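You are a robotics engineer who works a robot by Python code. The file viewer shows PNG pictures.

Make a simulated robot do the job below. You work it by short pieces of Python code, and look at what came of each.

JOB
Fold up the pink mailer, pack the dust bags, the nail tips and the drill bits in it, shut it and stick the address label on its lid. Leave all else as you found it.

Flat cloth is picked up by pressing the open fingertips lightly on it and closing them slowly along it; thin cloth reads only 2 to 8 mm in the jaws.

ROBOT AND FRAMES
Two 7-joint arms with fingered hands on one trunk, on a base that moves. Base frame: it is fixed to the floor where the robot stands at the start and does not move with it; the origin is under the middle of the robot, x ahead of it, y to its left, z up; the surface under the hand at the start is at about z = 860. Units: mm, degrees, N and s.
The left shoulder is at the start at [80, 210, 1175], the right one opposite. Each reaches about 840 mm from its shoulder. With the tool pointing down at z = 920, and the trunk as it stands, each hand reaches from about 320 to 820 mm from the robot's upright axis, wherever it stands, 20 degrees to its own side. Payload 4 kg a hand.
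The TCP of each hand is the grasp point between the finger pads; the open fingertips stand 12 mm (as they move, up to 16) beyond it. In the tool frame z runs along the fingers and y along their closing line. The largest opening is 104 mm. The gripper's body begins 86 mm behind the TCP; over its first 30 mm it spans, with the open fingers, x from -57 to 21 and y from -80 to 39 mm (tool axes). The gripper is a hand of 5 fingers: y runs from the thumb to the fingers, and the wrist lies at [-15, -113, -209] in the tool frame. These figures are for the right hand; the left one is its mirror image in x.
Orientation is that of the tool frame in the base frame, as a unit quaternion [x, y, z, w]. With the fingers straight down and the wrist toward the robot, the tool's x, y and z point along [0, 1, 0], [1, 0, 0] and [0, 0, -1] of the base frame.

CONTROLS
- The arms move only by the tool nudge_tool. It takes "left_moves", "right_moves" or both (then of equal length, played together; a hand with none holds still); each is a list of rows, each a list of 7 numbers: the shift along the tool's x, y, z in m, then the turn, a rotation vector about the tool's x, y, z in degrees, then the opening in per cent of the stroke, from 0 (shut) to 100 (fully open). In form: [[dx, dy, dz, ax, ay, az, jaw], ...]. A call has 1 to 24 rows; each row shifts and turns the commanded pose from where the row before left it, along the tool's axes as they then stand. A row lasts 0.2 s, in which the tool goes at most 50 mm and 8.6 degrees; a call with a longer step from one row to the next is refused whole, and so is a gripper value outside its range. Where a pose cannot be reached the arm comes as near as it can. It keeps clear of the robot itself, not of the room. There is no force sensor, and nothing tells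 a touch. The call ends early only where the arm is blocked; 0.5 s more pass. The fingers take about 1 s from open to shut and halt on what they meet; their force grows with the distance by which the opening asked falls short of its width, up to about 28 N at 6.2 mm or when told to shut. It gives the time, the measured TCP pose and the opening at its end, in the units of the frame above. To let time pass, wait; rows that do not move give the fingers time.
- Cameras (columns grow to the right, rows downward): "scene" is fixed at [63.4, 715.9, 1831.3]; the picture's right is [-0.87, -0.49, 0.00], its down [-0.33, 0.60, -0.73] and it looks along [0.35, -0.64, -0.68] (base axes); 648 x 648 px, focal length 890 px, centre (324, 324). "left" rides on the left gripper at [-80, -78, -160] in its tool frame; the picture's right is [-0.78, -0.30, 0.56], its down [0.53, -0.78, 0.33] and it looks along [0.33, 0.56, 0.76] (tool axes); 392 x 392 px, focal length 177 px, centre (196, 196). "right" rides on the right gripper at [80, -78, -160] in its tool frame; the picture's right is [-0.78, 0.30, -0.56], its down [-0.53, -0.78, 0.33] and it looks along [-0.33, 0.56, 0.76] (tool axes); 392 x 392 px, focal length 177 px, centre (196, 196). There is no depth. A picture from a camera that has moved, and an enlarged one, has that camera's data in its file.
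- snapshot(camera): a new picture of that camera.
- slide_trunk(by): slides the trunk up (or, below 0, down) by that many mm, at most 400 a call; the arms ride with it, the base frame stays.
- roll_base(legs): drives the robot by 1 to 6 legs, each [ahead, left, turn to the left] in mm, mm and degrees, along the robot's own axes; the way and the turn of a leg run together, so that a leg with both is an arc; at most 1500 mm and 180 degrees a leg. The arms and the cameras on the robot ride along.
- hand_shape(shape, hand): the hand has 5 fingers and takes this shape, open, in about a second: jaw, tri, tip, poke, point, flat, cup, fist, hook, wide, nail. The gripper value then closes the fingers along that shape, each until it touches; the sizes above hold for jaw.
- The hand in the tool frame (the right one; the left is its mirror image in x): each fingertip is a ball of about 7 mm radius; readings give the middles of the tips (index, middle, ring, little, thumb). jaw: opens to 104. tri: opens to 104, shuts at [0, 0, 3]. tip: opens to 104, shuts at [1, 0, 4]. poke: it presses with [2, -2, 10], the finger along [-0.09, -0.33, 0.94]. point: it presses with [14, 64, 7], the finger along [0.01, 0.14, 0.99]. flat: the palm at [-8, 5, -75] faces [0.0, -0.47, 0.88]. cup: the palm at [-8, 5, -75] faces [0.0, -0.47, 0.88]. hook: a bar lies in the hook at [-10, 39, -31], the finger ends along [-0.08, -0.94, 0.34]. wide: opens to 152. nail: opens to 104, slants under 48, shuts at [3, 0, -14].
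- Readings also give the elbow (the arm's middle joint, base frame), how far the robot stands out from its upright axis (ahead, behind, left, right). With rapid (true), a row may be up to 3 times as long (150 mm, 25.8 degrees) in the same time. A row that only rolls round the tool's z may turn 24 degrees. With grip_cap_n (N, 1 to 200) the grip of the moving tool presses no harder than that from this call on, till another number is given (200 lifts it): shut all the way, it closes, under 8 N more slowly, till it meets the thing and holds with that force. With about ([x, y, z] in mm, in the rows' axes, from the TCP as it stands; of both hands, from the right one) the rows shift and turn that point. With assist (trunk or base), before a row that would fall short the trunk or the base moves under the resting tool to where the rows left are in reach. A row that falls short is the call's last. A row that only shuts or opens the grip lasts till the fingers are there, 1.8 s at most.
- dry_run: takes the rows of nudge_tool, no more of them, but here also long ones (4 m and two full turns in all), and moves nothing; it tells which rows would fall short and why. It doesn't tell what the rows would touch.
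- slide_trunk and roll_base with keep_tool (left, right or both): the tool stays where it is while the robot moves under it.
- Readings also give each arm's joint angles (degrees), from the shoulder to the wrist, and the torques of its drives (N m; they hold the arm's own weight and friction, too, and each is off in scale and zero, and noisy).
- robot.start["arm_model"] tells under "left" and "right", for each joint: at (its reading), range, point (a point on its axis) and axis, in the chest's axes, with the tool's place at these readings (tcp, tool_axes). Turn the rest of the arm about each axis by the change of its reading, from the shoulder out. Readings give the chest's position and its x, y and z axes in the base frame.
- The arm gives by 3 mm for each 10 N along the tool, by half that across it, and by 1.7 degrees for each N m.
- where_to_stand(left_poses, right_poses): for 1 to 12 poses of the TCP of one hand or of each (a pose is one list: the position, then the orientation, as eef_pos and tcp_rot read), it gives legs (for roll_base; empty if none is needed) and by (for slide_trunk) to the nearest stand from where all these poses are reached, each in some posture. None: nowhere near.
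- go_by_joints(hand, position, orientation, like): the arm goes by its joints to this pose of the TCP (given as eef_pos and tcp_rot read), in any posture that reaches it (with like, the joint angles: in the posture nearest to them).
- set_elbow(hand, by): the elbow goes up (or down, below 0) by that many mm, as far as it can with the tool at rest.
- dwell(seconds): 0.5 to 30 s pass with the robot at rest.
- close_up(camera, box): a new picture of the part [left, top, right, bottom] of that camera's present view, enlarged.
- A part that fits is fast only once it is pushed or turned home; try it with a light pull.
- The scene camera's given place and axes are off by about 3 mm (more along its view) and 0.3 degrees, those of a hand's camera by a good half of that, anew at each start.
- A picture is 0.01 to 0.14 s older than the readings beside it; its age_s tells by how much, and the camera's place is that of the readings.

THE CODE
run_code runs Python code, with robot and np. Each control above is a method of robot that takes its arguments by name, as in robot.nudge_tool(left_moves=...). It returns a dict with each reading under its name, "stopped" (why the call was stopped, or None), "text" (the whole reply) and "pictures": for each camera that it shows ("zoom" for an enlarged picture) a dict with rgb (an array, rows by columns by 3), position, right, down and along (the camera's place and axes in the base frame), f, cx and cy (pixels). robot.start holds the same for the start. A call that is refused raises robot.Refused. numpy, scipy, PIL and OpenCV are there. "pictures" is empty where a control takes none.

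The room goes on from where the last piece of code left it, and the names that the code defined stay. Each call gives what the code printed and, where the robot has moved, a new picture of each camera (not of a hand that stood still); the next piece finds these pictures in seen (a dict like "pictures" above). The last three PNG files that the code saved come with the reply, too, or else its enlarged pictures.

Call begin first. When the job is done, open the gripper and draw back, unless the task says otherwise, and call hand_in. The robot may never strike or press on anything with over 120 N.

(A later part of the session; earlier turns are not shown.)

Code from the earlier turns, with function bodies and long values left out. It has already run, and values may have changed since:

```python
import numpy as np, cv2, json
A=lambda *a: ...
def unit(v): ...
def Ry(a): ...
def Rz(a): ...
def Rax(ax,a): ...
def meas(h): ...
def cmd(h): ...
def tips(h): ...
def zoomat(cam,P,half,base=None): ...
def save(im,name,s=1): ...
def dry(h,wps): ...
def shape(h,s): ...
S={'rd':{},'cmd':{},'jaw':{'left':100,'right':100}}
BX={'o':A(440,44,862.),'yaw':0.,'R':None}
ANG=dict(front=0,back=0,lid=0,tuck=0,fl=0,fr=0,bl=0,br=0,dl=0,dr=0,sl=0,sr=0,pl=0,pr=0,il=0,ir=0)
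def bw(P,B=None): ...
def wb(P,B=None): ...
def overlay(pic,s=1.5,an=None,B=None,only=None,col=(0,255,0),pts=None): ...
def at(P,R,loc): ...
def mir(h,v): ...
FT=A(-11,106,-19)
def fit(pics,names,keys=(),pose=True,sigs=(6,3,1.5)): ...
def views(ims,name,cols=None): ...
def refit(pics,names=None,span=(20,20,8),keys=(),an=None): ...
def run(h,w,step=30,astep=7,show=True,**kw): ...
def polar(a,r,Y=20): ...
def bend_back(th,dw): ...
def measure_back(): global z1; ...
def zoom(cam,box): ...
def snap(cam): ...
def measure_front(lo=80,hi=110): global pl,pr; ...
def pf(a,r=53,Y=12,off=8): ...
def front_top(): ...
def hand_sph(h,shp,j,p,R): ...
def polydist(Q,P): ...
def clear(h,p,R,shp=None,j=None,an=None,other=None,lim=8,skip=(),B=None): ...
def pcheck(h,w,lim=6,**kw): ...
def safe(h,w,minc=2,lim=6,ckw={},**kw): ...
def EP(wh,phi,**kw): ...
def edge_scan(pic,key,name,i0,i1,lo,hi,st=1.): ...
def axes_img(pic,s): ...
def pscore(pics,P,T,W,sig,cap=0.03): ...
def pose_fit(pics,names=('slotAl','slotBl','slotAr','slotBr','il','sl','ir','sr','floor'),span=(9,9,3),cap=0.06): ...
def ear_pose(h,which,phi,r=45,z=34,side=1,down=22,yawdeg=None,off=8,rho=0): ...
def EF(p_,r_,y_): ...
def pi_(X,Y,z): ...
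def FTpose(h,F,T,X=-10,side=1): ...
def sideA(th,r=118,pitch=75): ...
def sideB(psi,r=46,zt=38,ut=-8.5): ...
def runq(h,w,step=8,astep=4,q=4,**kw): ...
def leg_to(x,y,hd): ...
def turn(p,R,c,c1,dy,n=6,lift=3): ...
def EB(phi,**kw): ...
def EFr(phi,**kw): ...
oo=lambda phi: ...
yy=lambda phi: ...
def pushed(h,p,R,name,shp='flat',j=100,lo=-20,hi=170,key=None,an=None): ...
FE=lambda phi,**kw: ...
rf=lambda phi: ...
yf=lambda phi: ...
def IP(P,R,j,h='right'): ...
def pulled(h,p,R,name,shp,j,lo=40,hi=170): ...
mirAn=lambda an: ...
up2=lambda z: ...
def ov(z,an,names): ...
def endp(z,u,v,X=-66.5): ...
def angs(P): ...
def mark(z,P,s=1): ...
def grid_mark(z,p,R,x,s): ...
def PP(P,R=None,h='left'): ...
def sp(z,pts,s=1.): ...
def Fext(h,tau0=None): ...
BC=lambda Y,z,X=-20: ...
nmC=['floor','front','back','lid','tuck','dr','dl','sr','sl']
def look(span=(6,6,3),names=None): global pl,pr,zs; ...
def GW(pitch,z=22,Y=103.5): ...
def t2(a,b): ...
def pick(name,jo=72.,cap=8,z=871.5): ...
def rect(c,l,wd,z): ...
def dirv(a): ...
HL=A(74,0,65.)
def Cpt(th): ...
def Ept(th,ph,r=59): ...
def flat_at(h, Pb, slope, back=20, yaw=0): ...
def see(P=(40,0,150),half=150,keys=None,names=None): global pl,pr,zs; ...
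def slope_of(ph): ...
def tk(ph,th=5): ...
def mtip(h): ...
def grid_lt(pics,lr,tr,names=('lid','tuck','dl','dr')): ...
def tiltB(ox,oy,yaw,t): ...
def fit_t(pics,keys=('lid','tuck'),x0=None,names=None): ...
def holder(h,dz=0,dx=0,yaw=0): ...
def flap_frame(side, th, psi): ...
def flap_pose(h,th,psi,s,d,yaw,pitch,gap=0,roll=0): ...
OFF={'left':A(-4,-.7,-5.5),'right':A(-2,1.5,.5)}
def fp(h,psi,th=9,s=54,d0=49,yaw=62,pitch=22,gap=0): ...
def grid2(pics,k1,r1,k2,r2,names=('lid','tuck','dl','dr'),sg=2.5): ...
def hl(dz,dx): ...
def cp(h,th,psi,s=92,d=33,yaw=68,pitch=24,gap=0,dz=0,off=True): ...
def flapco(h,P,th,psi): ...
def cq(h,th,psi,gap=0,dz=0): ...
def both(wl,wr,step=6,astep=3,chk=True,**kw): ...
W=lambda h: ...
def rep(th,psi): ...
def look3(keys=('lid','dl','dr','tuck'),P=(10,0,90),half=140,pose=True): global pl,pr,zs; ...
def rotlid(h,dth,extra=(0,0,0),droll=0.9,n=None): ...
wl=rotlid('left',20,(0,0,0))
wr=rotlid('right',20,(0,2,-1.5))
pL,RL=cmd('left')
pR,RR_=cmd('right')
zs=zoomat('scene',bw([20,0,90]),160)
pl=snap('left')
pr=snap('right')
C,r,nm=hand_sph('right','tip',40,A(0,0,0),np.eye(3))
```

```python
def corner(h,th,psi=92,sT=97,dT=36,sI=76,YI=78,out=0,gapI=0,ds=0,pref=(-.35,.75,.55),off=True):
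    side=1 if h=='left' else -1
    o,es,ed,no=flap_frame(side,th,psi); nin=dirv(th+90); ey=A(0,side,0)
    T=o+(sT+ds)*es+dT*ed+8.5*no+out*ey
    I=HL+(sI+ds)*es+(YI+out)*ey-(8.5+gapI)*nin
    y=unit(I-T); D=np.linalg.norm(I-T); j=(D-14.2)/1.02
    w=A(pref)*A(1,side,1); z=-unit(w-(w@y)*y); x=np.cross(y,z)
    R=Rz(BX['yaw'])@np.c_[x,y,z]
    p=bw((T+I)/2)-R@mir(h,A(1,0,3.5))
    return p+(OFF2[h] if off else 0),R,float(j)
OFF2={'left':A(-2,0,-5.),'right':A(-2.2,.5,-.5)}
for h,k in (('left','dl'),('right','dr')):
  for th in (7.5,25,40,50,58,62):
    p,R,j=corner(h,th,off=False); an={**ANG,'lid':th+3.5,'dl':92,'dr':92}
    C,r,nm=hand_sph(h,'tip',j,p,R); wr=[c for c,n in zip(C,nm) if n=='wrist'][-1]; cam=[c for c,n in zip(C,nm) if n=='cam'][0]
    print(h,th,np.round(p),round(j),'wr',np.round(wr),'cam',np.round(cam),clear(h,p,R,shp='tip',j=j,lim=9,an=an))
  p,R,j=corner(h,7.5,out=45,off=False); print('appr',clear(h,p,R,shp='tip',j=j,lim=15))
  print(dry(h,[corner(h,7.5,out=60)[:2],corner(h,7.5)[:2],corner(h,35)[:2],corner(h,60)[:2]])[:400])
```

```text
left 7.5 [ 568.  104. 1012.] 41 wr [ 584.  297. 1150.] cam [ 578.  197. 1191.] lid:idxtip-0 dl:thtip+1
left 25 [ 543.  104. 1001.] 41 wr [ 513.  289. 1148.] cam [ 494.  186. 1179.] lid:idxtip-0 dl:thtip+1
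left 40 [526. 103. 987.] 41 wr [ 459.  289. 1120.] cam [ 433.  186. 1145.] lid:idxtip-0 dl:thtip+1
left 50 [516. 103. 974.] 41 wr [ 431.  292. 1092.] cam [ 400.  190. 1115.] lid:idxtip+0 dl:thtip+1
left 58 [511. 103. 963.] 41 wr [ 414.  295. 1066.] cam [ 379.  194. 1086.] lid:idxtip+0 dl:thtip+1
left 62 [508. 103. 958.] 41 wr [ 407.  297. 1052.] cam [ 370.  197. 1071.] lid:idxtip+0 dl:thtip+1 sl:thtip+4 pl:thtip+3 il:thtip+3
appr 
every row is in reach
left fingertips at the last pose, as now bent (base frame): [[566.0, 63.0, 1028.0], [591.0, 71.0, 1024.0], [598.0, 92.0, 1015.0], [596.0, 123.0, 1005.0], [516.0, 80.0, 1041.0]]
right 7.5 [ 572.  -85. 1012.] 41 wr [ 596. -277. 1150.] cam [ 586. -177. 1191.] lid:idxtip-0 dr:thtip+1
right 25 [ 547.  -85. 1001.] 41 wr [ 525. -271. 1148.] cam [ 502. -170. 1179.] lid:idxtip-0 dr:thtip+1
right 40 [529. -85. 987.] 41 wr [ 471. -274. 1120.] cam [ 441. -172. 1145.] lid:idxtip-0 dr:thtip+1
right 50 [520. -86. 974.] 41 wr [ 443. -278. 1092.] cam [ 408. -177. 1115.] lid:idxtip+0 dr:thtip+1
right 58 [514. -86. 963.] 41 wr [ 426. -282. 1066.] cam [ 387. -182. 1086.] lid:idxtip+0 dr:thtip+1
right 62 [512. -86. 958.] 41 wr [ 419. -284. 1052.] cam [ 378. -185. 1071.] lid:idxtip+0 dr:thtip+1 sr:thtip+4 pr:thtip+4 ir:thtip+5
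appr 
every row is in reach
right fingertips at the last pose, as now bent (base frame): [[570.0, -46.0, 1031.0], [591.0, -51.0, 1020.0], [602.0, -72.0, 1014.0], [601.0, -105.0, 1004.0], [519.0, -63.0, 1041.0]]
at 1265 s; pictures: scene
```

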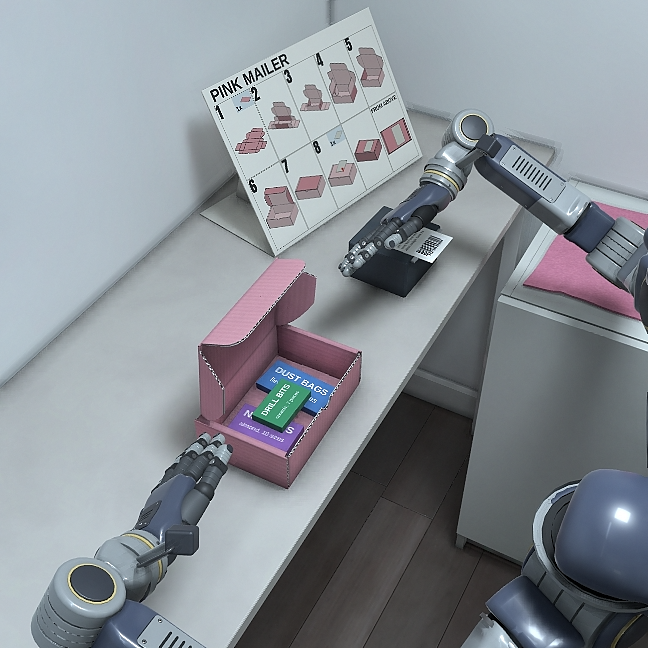

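```python
shape('left','tip'); shape('right','tip')
W=lambda h:[corner(h,7.5,out=75,gapI=3),corner(h,7.5,out=30,gapI=3)]
for h in('left','right'): print(h,pcheck(h,W(h),lim=10))
both(W('left'),W('right'),step=20,astep=7)
def ctips(h):
    t=tips(h); return wb(t[4]),wb(t[0])
def crep(th):
    es=dirv(th); nin=dirv(th+90)
    for h in('left','right'):
        T,I=ctips(h); f=lambda P:np.round([(P-HL)@es,(P-HL)@nin,P[1]],1)
        print(h,'thumb s,d,Y',f(T),'index',f(I))
crep(7.5)
look3(keys=('lid',),pose=False,P=(30,0,110),half=170)
```

```text
pcheck left lid:idxtip+4@11 dl:idxtip+4@11
left 4
pcheck right lid:idxtip+4@11 dr:idxtip+4@11
right 4
left pos [ 568.4  133.4 1011.6] err [ 1.8 -0.8  4.2] aerr [-0.4 -0.1  0.1] open 45.9 tip q [33.1, 83.7, -67.5, 48.8, 118.7, -81.8, 11.2] elb [293.8, 406.5, 1083.1]
right pos [ 572.3 -114.3 1010.8] err [ 0.8 -0.1 -1.1] aerr [-0.2  0.2  0.1] open 44.5 tip q [32.1, 82.5, -61.4, 44.0, 113.8, -88.0, 7.8] elb [301.8, -361.4, 1070.5]
left thumb s,d,Y [ 96.1  37.9 136.2] index [ 73.9 -11.6 107.1]
right thumb s,d,Y [  95.1   38.3 -137.1] index [  72.8   -9.5 -107.6]
fit [518.8   8.7 862. ] 1.2 {'lid': 10.7} 0.74
at 1271 s; pictures: scene, right, left, a.png, b.png
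```

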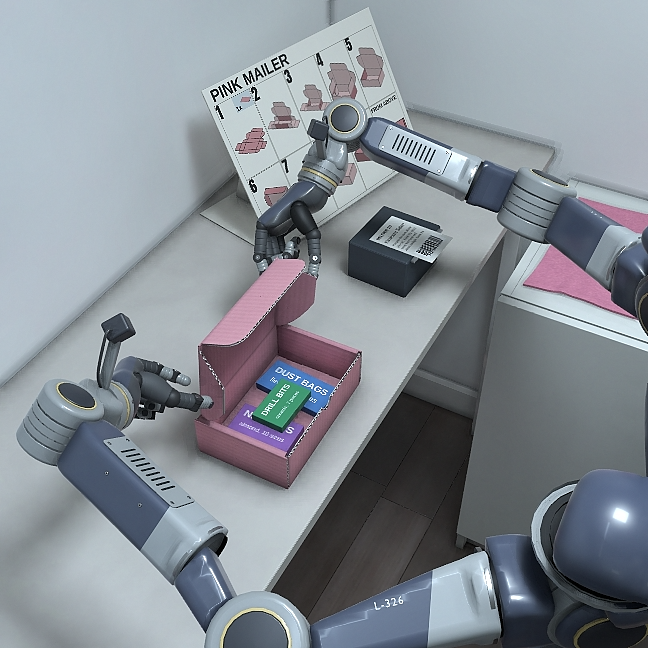

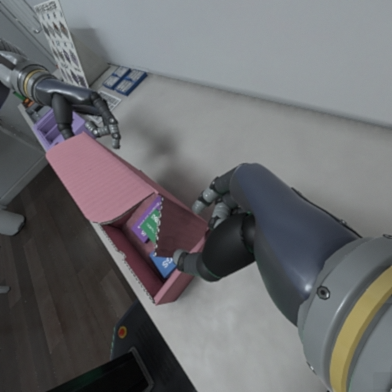

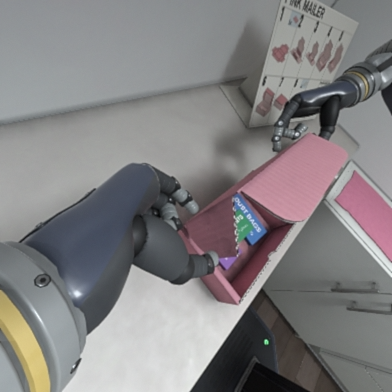

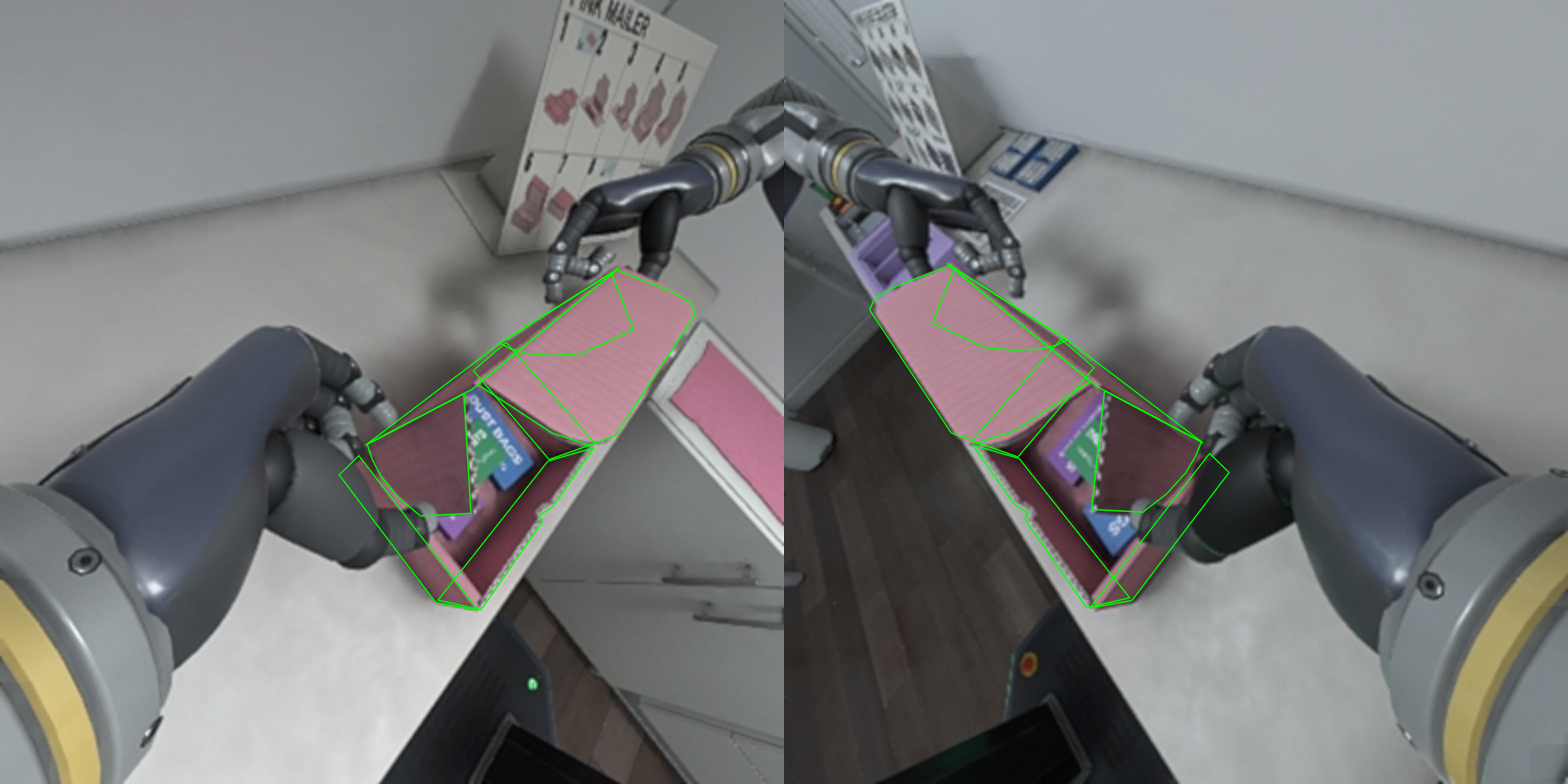

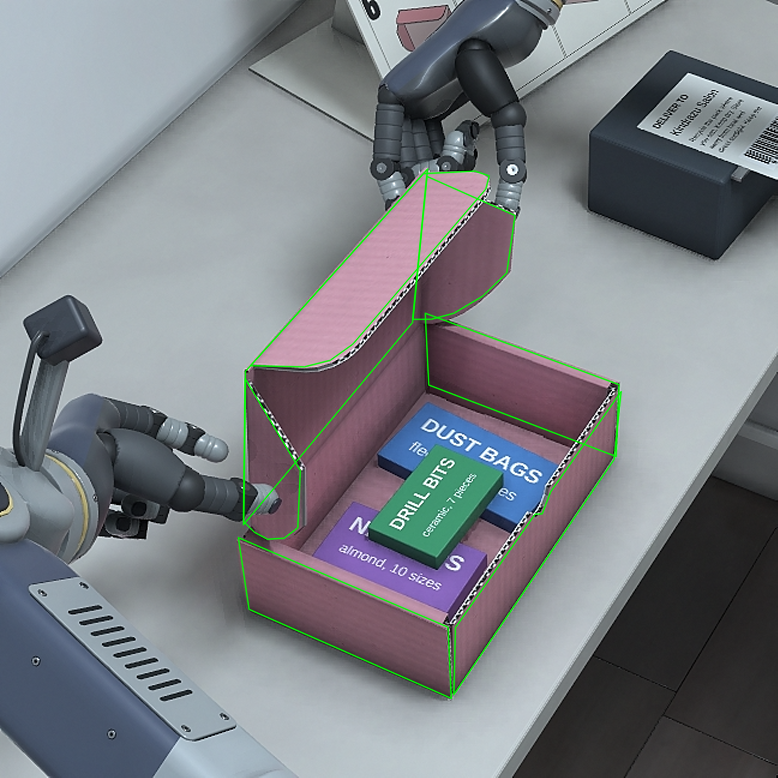

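```python
def cn(h,th,out=0,ds=0): return corner(h,th,psi=93,dT=32,gapI=3,out=out,ds=ds)
print(cn('left',7.5)[2],S['jaw'])
OFF2['right']=OFF2['right']+A(1,0.5,1)
both([cn('left',7.5,out=28)],[cn('right',7.5,out=28)],step=4)
crep(7.5)
both([cn('left',7.5,out=0)],[cn('right',7.5,out=0)],step=4)
ANG.update(dl=92,dr=92)
look3(keys=('lid','dl','dr'),P=(30,0,110),half=170)
crep(ANG['lid']-3.5)
```

```text
40.55213781192593 {'left': 43.791446048340546, 'right': 43.791446048340546}
left pos [ 570.5  131.3 1012.9] err [ 1.8 -0.7  5.3] aerr [-0.3  0.   0.1] open 42.7 tip q [31.0, 84.5, -67.3, 45.0, 119.4, -84.4, 10.3] elb [298.4, 397.7, 1086.2]
right pos [ 575.7 -112.6 1012.1] err [ 1.2 -1.2 -1. ] aerr [-0.1  0.2  0.1] open 42.1 tip q [29.4, 83.8, -61.3, 39.3, 114.3, -90.5, 6.6] elb [308.8, -352.1, 1075.9]
left thumb s,d,Y [ 96.9  33.2 133.1] index [ 75.3 -12.2 105.1]
right thumb s,d,Y [  95.8   32.5 -134.4] index [  74.   -11.7 -106.2]
left pos [ 569.3  104.6 1012.8] err [0.1 0.6 5.2] aerr [-0.3  0.2  0.2] open 43.0 tip q [29.2, 83.9, -67.1, 47.6, 118.1, -81.9, 13.3] elb [302.3, 391.7, 1081.8]
right pos [ 576.2  -85.1 1014. ] err [ 2.3 -1.7  0.9] aerr [-0.1  0.2  0.1] open 43.4 tip q [27.4, 83.3, -61.0, 41.2, 113.2, -88.2, 9.3] elb [314.3, -342.0, 1074.3]
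fit [520.2   8.6 862. ] 1.4 {'lid': 10.4, 'dl': 90.6, 'dr': 91.4} 0.62
left thumb s,d,Y [ 97.8  37.7 107.6] index [75.6 -8.7 78.2]
right thumb s,d,Y [  98.3   36.  -108.3] index [ 76.1 -10.5 -78.9]
at 1273 s; pictures: scene, right, left, a.png, b.png
```

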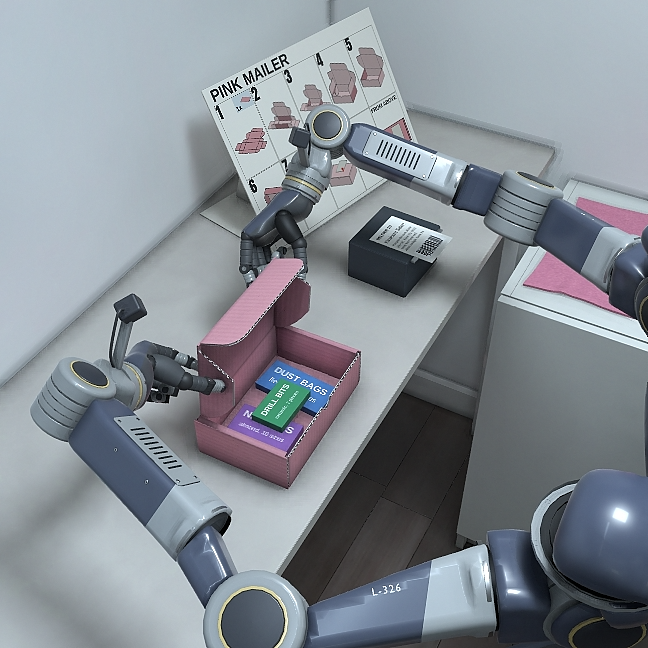

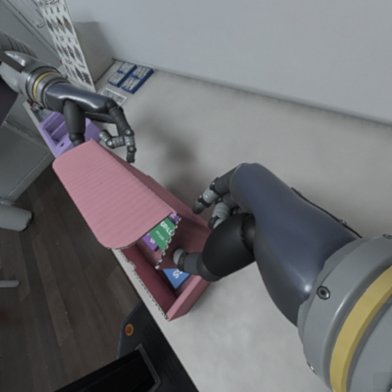

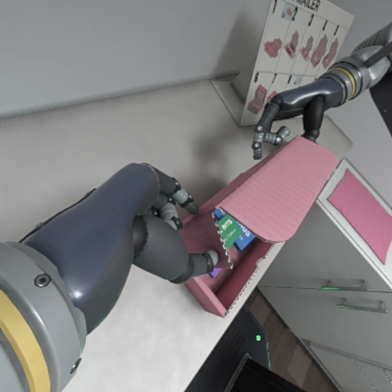

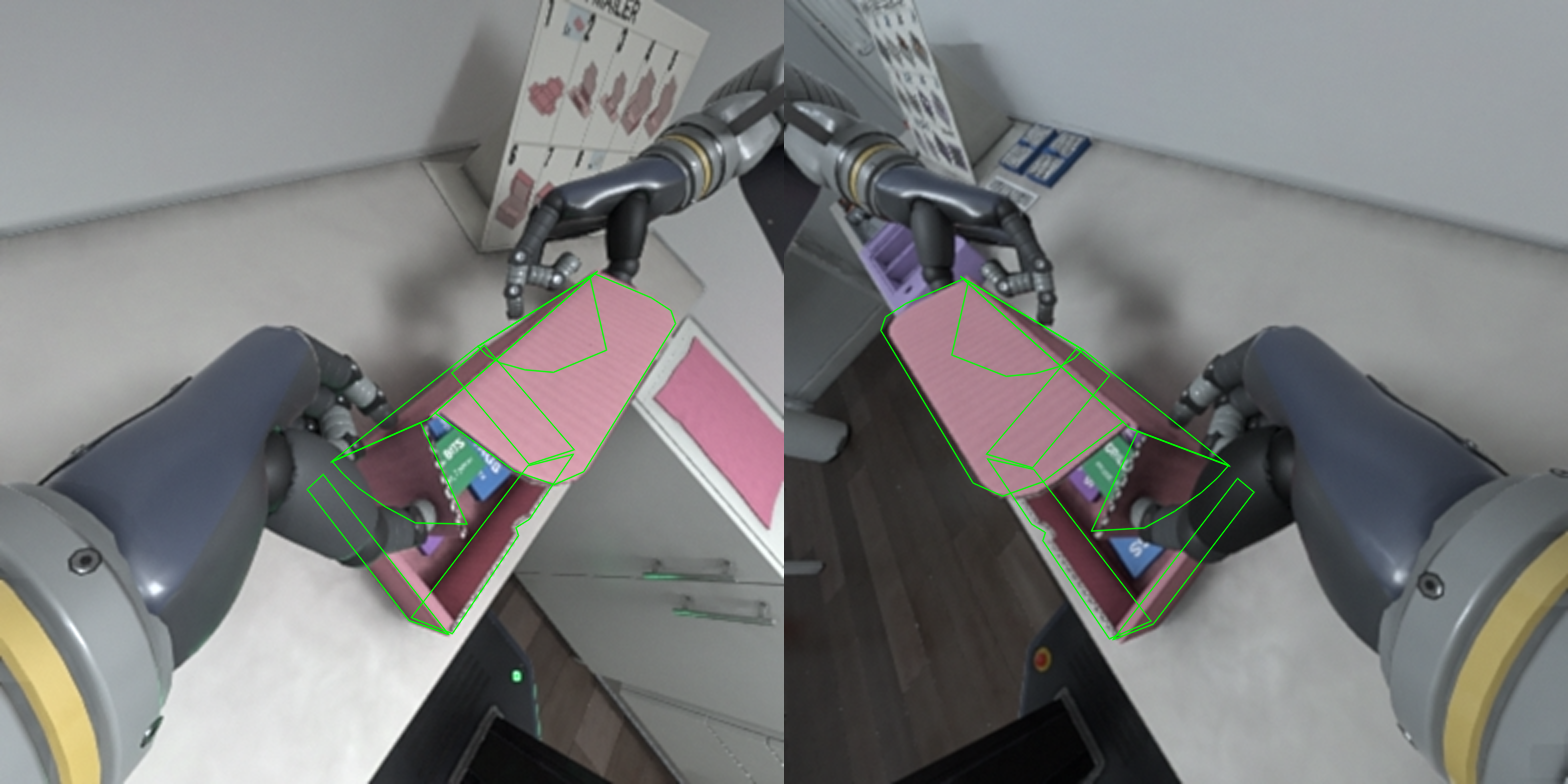

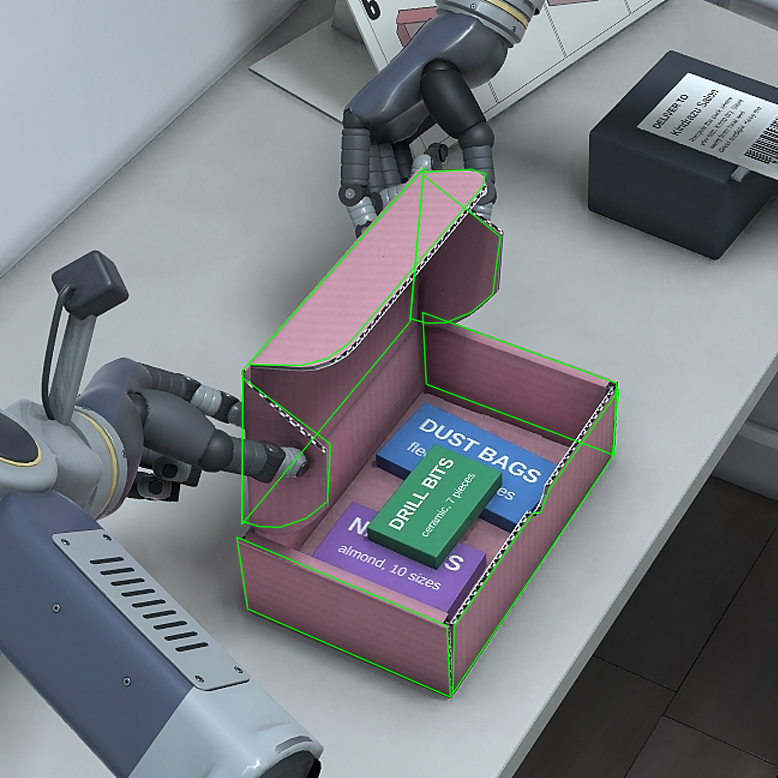

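```python
BX['o'][0]=519.3
W=lambda h:[cn(h,7.5,out=-2.5,ds=-1),cn(h,13,out=-2.5,ds=-3),cn(h,19,out=-2.5,ds=-5),cn(h,25,out=-2.5,ds=-6)]
both(W('left'),W('right'),step=3.5)
ANG.update(lid=26,dl=93,dr=93)
look3(keys=('lid','dl','dr'),P=(20,0,100),half=160)
crep(ANG['lid']-3.5)
```

```text
left pos [548.8 100.7 998.5] err [ 1.8 -0.2  6. ] aerr [ 0.  -0.1 -0.2] open 41.8 tip q [39.8, 79.6, -69.1, 71.1, 109.2, -66.3, 10.8] elb [269.6, 432.5, 1057.7]
right pos [553.5 -80.2 999.5] err [1.1 1.  1.5] aerr [-0.1 -0.2  0.2] open 42.5 tip q [38.7, 76.7, -62.1, 66.8, 105.9, -73.8, 6.2] elb [271.7, -385.2, 1043.2]
fit [517.2   8.5 862. ] 2.0 {'lid': 22.0, 'dl': 89.2, 'dr': 92.9} 0.6
left thumb s,d,Y [ 86.9  40.1 103.5] index [69.6 -7.4 74.7]
right thumb s,d,Y [  88.6   42.7 -102.4] index [ 71.5  -6.1 -74.3]
at 1276 s; pictures: scene, right, left, a.png, b.png
```

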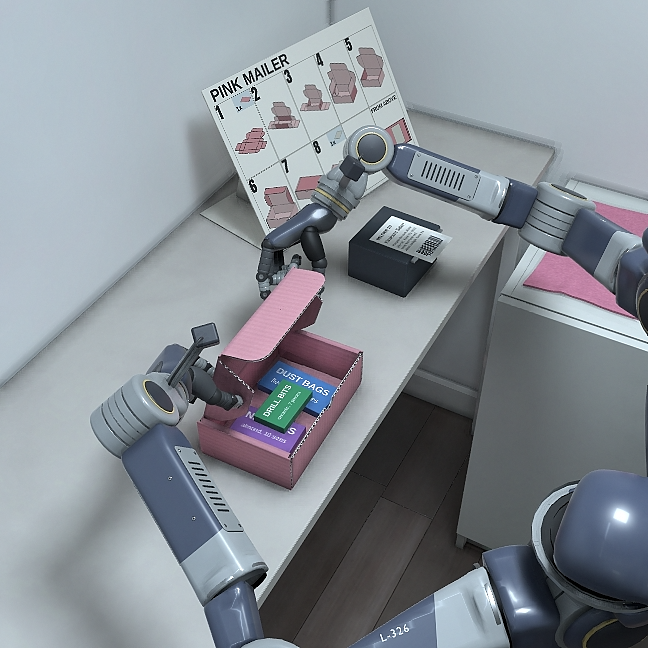

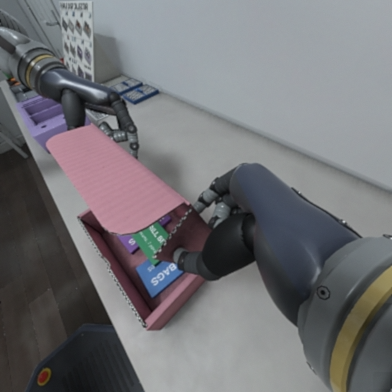

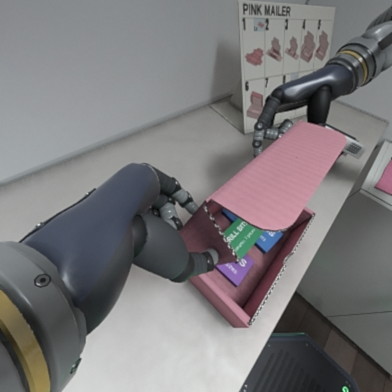

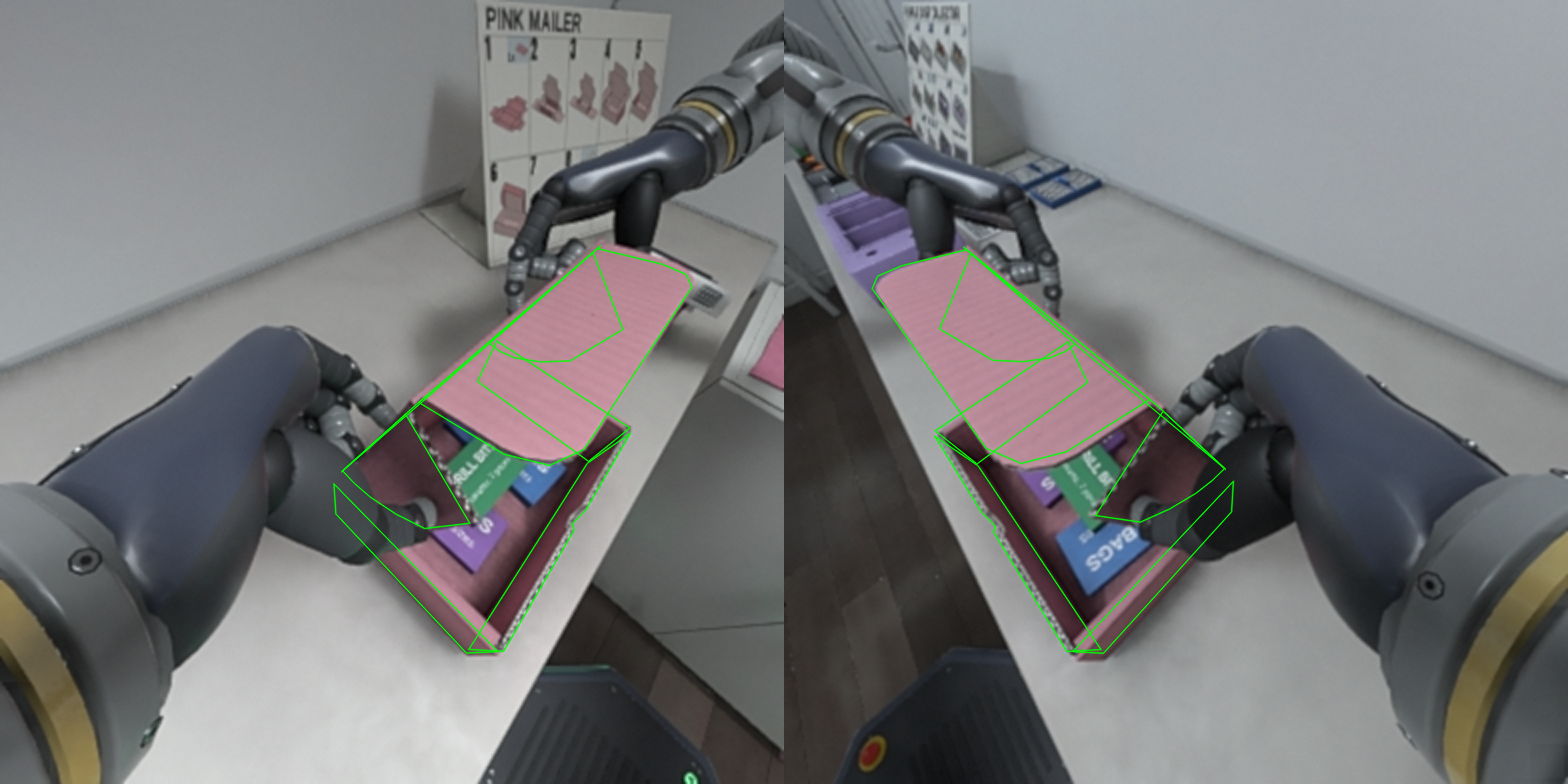

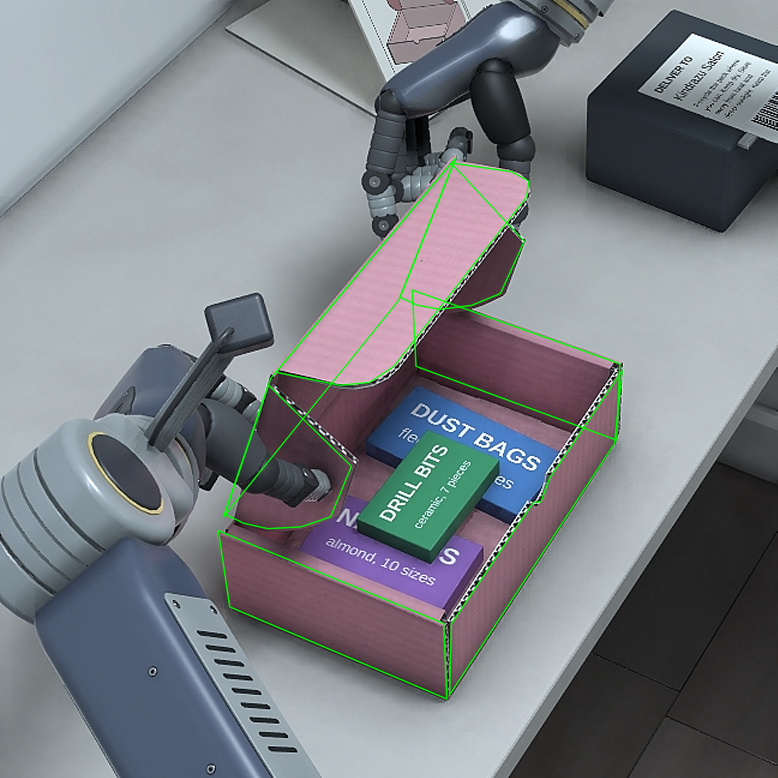

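```python
BX['o'][0]=518.0; BX['yaw']=1.7
W=lambda h:[cn(h,t,out=-2.0,ds=-6) for t in (29,33,37,42)]
both(W('left'),W('right'),step=3.5)
ANG.update(lid=39,dl=93,dr=93)
look3(keys=('lid','dl','dr'),P=(10,0,90),half=150)
crep(ANG['lid']-3.5)
```

```text
left pos [529.1 100.8 983.6] err [ 2.6 -0.1  6.5] aerr [-0.3 -0.3 -0.2] open 42.2 tip q [49.3, 71.5, -71.2, 88.0, 99.9, -52.9, 5.5] elb [222.7, 455.2, 1022.8]
right pos [536.5 -84.1 982.5] err [ 3.7 -1.9 -0.1] aerr [-0.1 -0.   0. ] open 41.7 tip q [47.5, 66.7, -62.2, 83.3, 98.1, -63.1, -0.9] elb [229.7, -403.6, 993.1]
fit [498.2   8.7 862. ] 2.1 {'lid': 24.6, 'dl': 85.6, 'dr': 108.9} 0.58
left thumb s,d,Y [ 67.5  42.9 104. ] index [61.9 -7.1 74.9]
right thumb s,d,Y [  65.7   42.3 -106.5] index [ 60.6  -6.4 -78.6]
at 1278 s; pictures: scene, right, left, a.png, b.png
```

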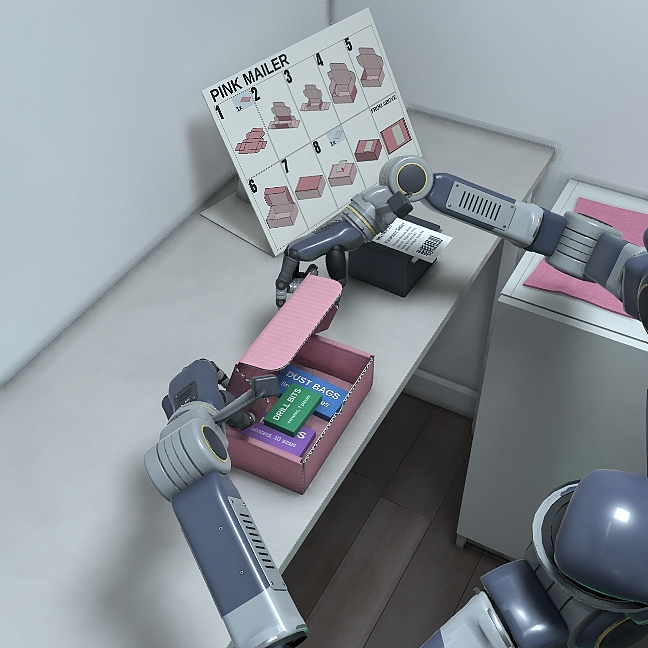

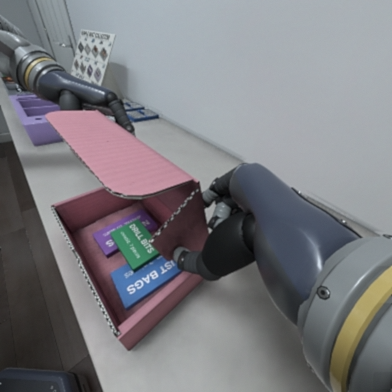

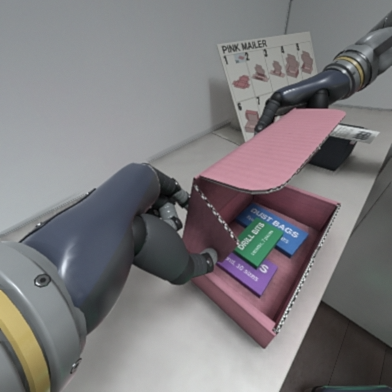

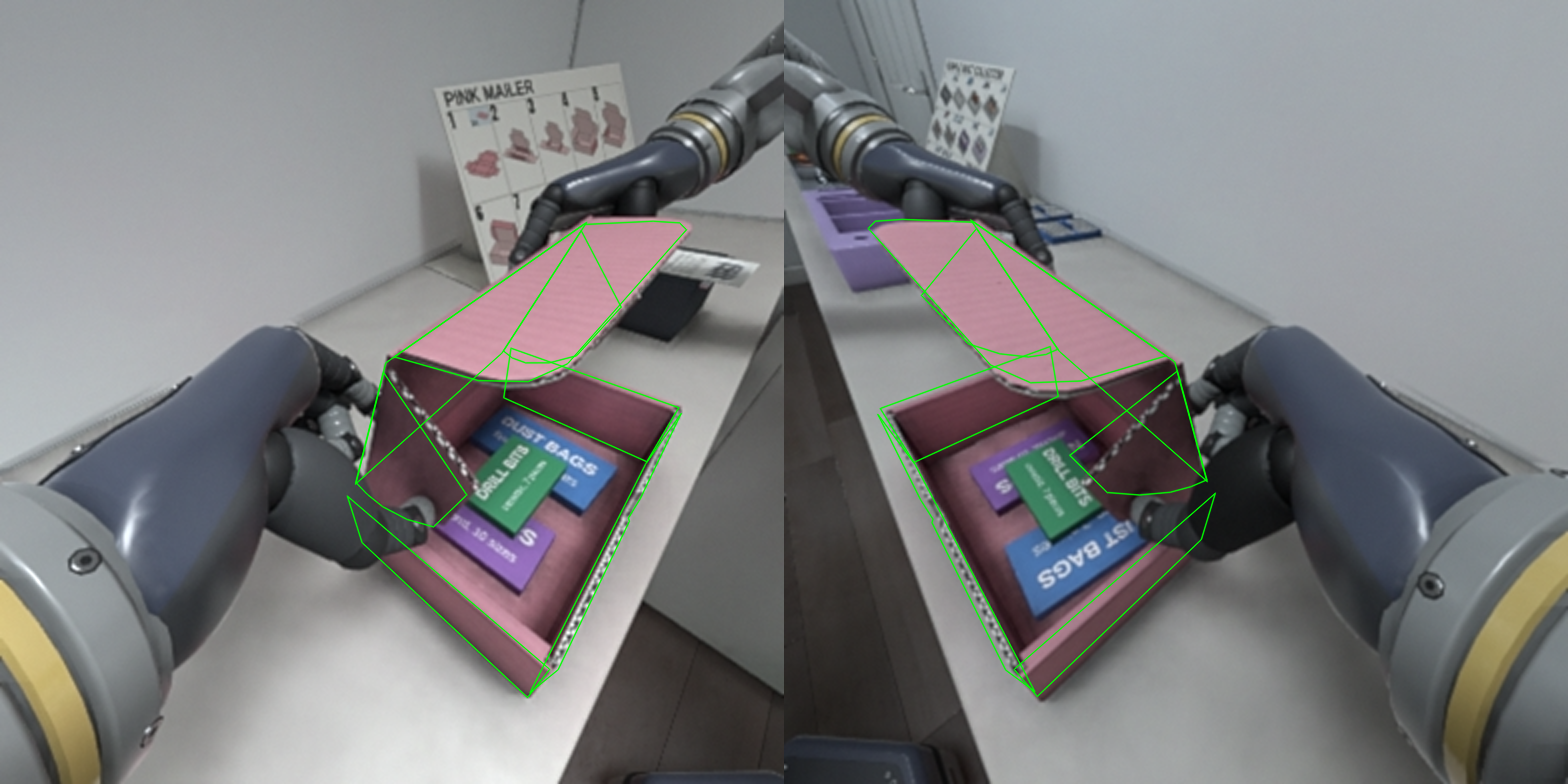

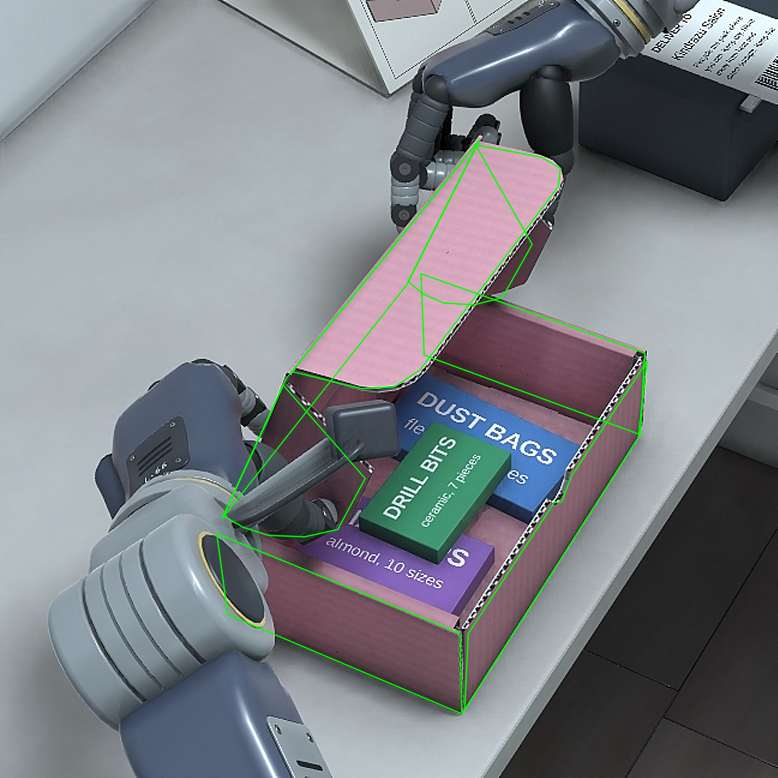

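```python
z1=zoom('left',[150,150,280,280]); z2=zoom('right',[150,150,280,280]); z3=zoomat('scene',bw([55,100,70]),50); z4=zoomat('scene',bw([40,-100,75]),60)
views([z1['rgb'],z2['rgb']],'a.png'); views([z3['rgb'],z4['rgb']],'b.png')
print(S['rd']['left_joint torques'],S['rd']['right_joint torques'])
```

```text
[-0.27, 10.29, 4.7, 1.37, 0.49, 0.5, 0.08] [-1.43, 11.12, 4.9, 3.73, 0.65, 0.74, -0.03]
at 1278 s; pictures: a.png, b.png
```

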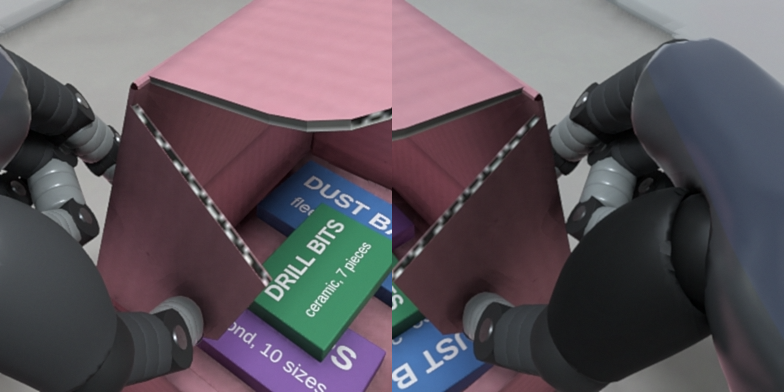

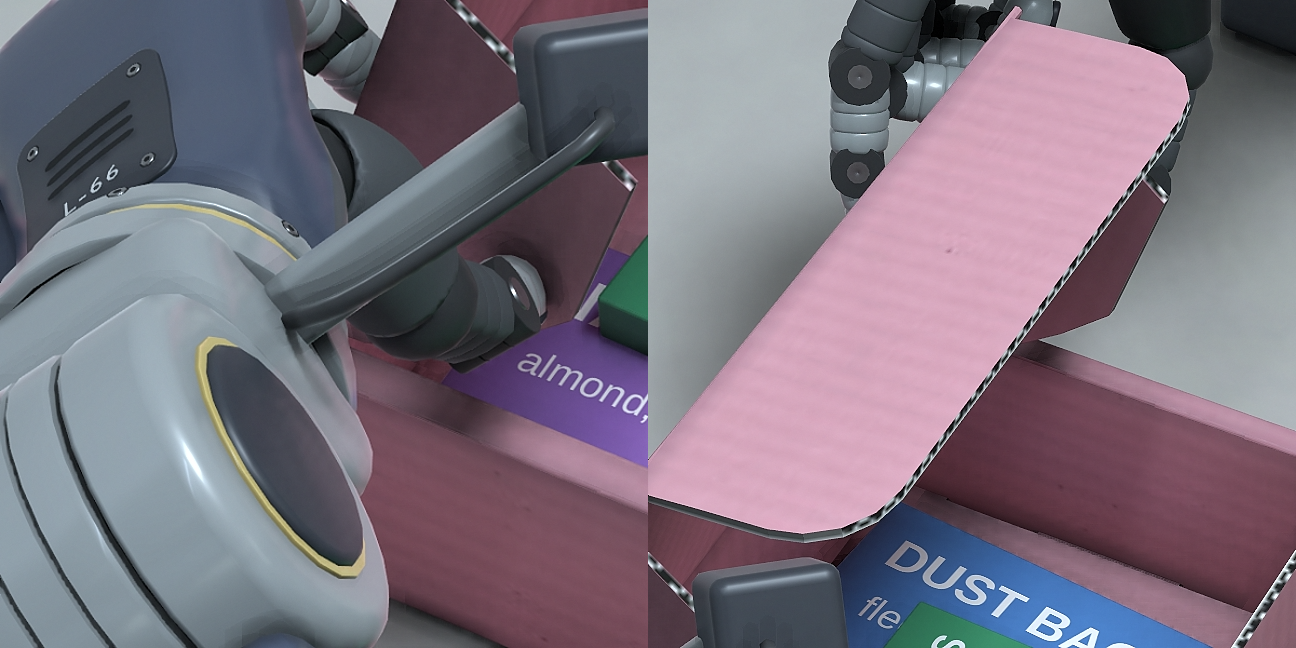

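```python
def rigid(h,dth,shift=(0,0,0),n=None):
    p,R=cmd(h); out=[]; n=n or max(1,int(abs(dth)/4)); c=bw(HL); ax=Rz(BX['yaw'])@A(0,1,0)
    for i in range(1,n+1):
        Q=Rax(ax,-dth*i/n); out.append((c+Q@(p-c)+A(shift)*i/n,Q@R))
    return out
both(rigid('left',-14),rigid('right',-14),step=4)
both(rigid('left',0,(42,30,0)),rigid('right',0,(42,30,0)),step=4)
BX['o']=BX['o']+A(38,30,0); ANG.update(lid=11,dl=92,dr=92)
zs=zoomat('scene',bw([20,0,90]),160); pl=snap('left'); pr=snap('right')
refit([zs,pl,pr],nmC,span=(18,12,5),keys=('lid','dl','dr'))
only=['lid','dl','dr','tuck','front','sl','sr']
views([overlay(pl,2,only=only),overlay(pr,2,only=only)],'a.png')
crep(ANG['lid']-3.5)
```

```text
left pos [540.7 100.7 991.9] err [ 0.8 -0.7  6. ] aerr [-0.5 -0.2 -0.2] open 41.8 tip q [42.3, 76.7, -68.9, 75.6, 107.1, -63.5, 10.3] elb [256.7, 437.6, 1046.6]
right pos [550.  -83.  991.9] err [ 2.5 -1.3  0.6] aerr [ 0.3 -0.   0.2] open 41.2 tip q [40.5, 73.9, -61.6, 69.9, 104.6, -72.0, 4.5] elb [263.9, -391.3, 1027.9]
left pos [582.4 129.  991.5] err [ 0.5 -2.4  5.6] aerr [-0.5 -0.2 -0.2] open 42.5 tip q [38.1, 78.6, -66.8, 61.3, 110.8, -67.8, 0.5] elb [274.7, 422.4, 1052.5]
right pos [590.6 -51.5 992.9] err [1.1 0.2 1.6] aerr [ 0.1 -0.1  0.3] open 40.7 tip q [31.0, 77.2, -61.7, 57.7, 105.5, -70.0, 1.0] elb [299.2, -357.6, 1042.4]
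fit [532.9  33.3 862. ] 4.1 {'lid': 8.0, 'dl': 89.1, 'dr': 102.7} 0.63
left thumb s,d,Y [ 63.9  39.5 105.3] index [ 62.3 -10.   75.7]
right thumb s,d,Y [  65.7   44.5 -100.2] index [ 63.3  -6.3 -74. ]
at 1283 s; pictures: scene, right, left, a.png
```

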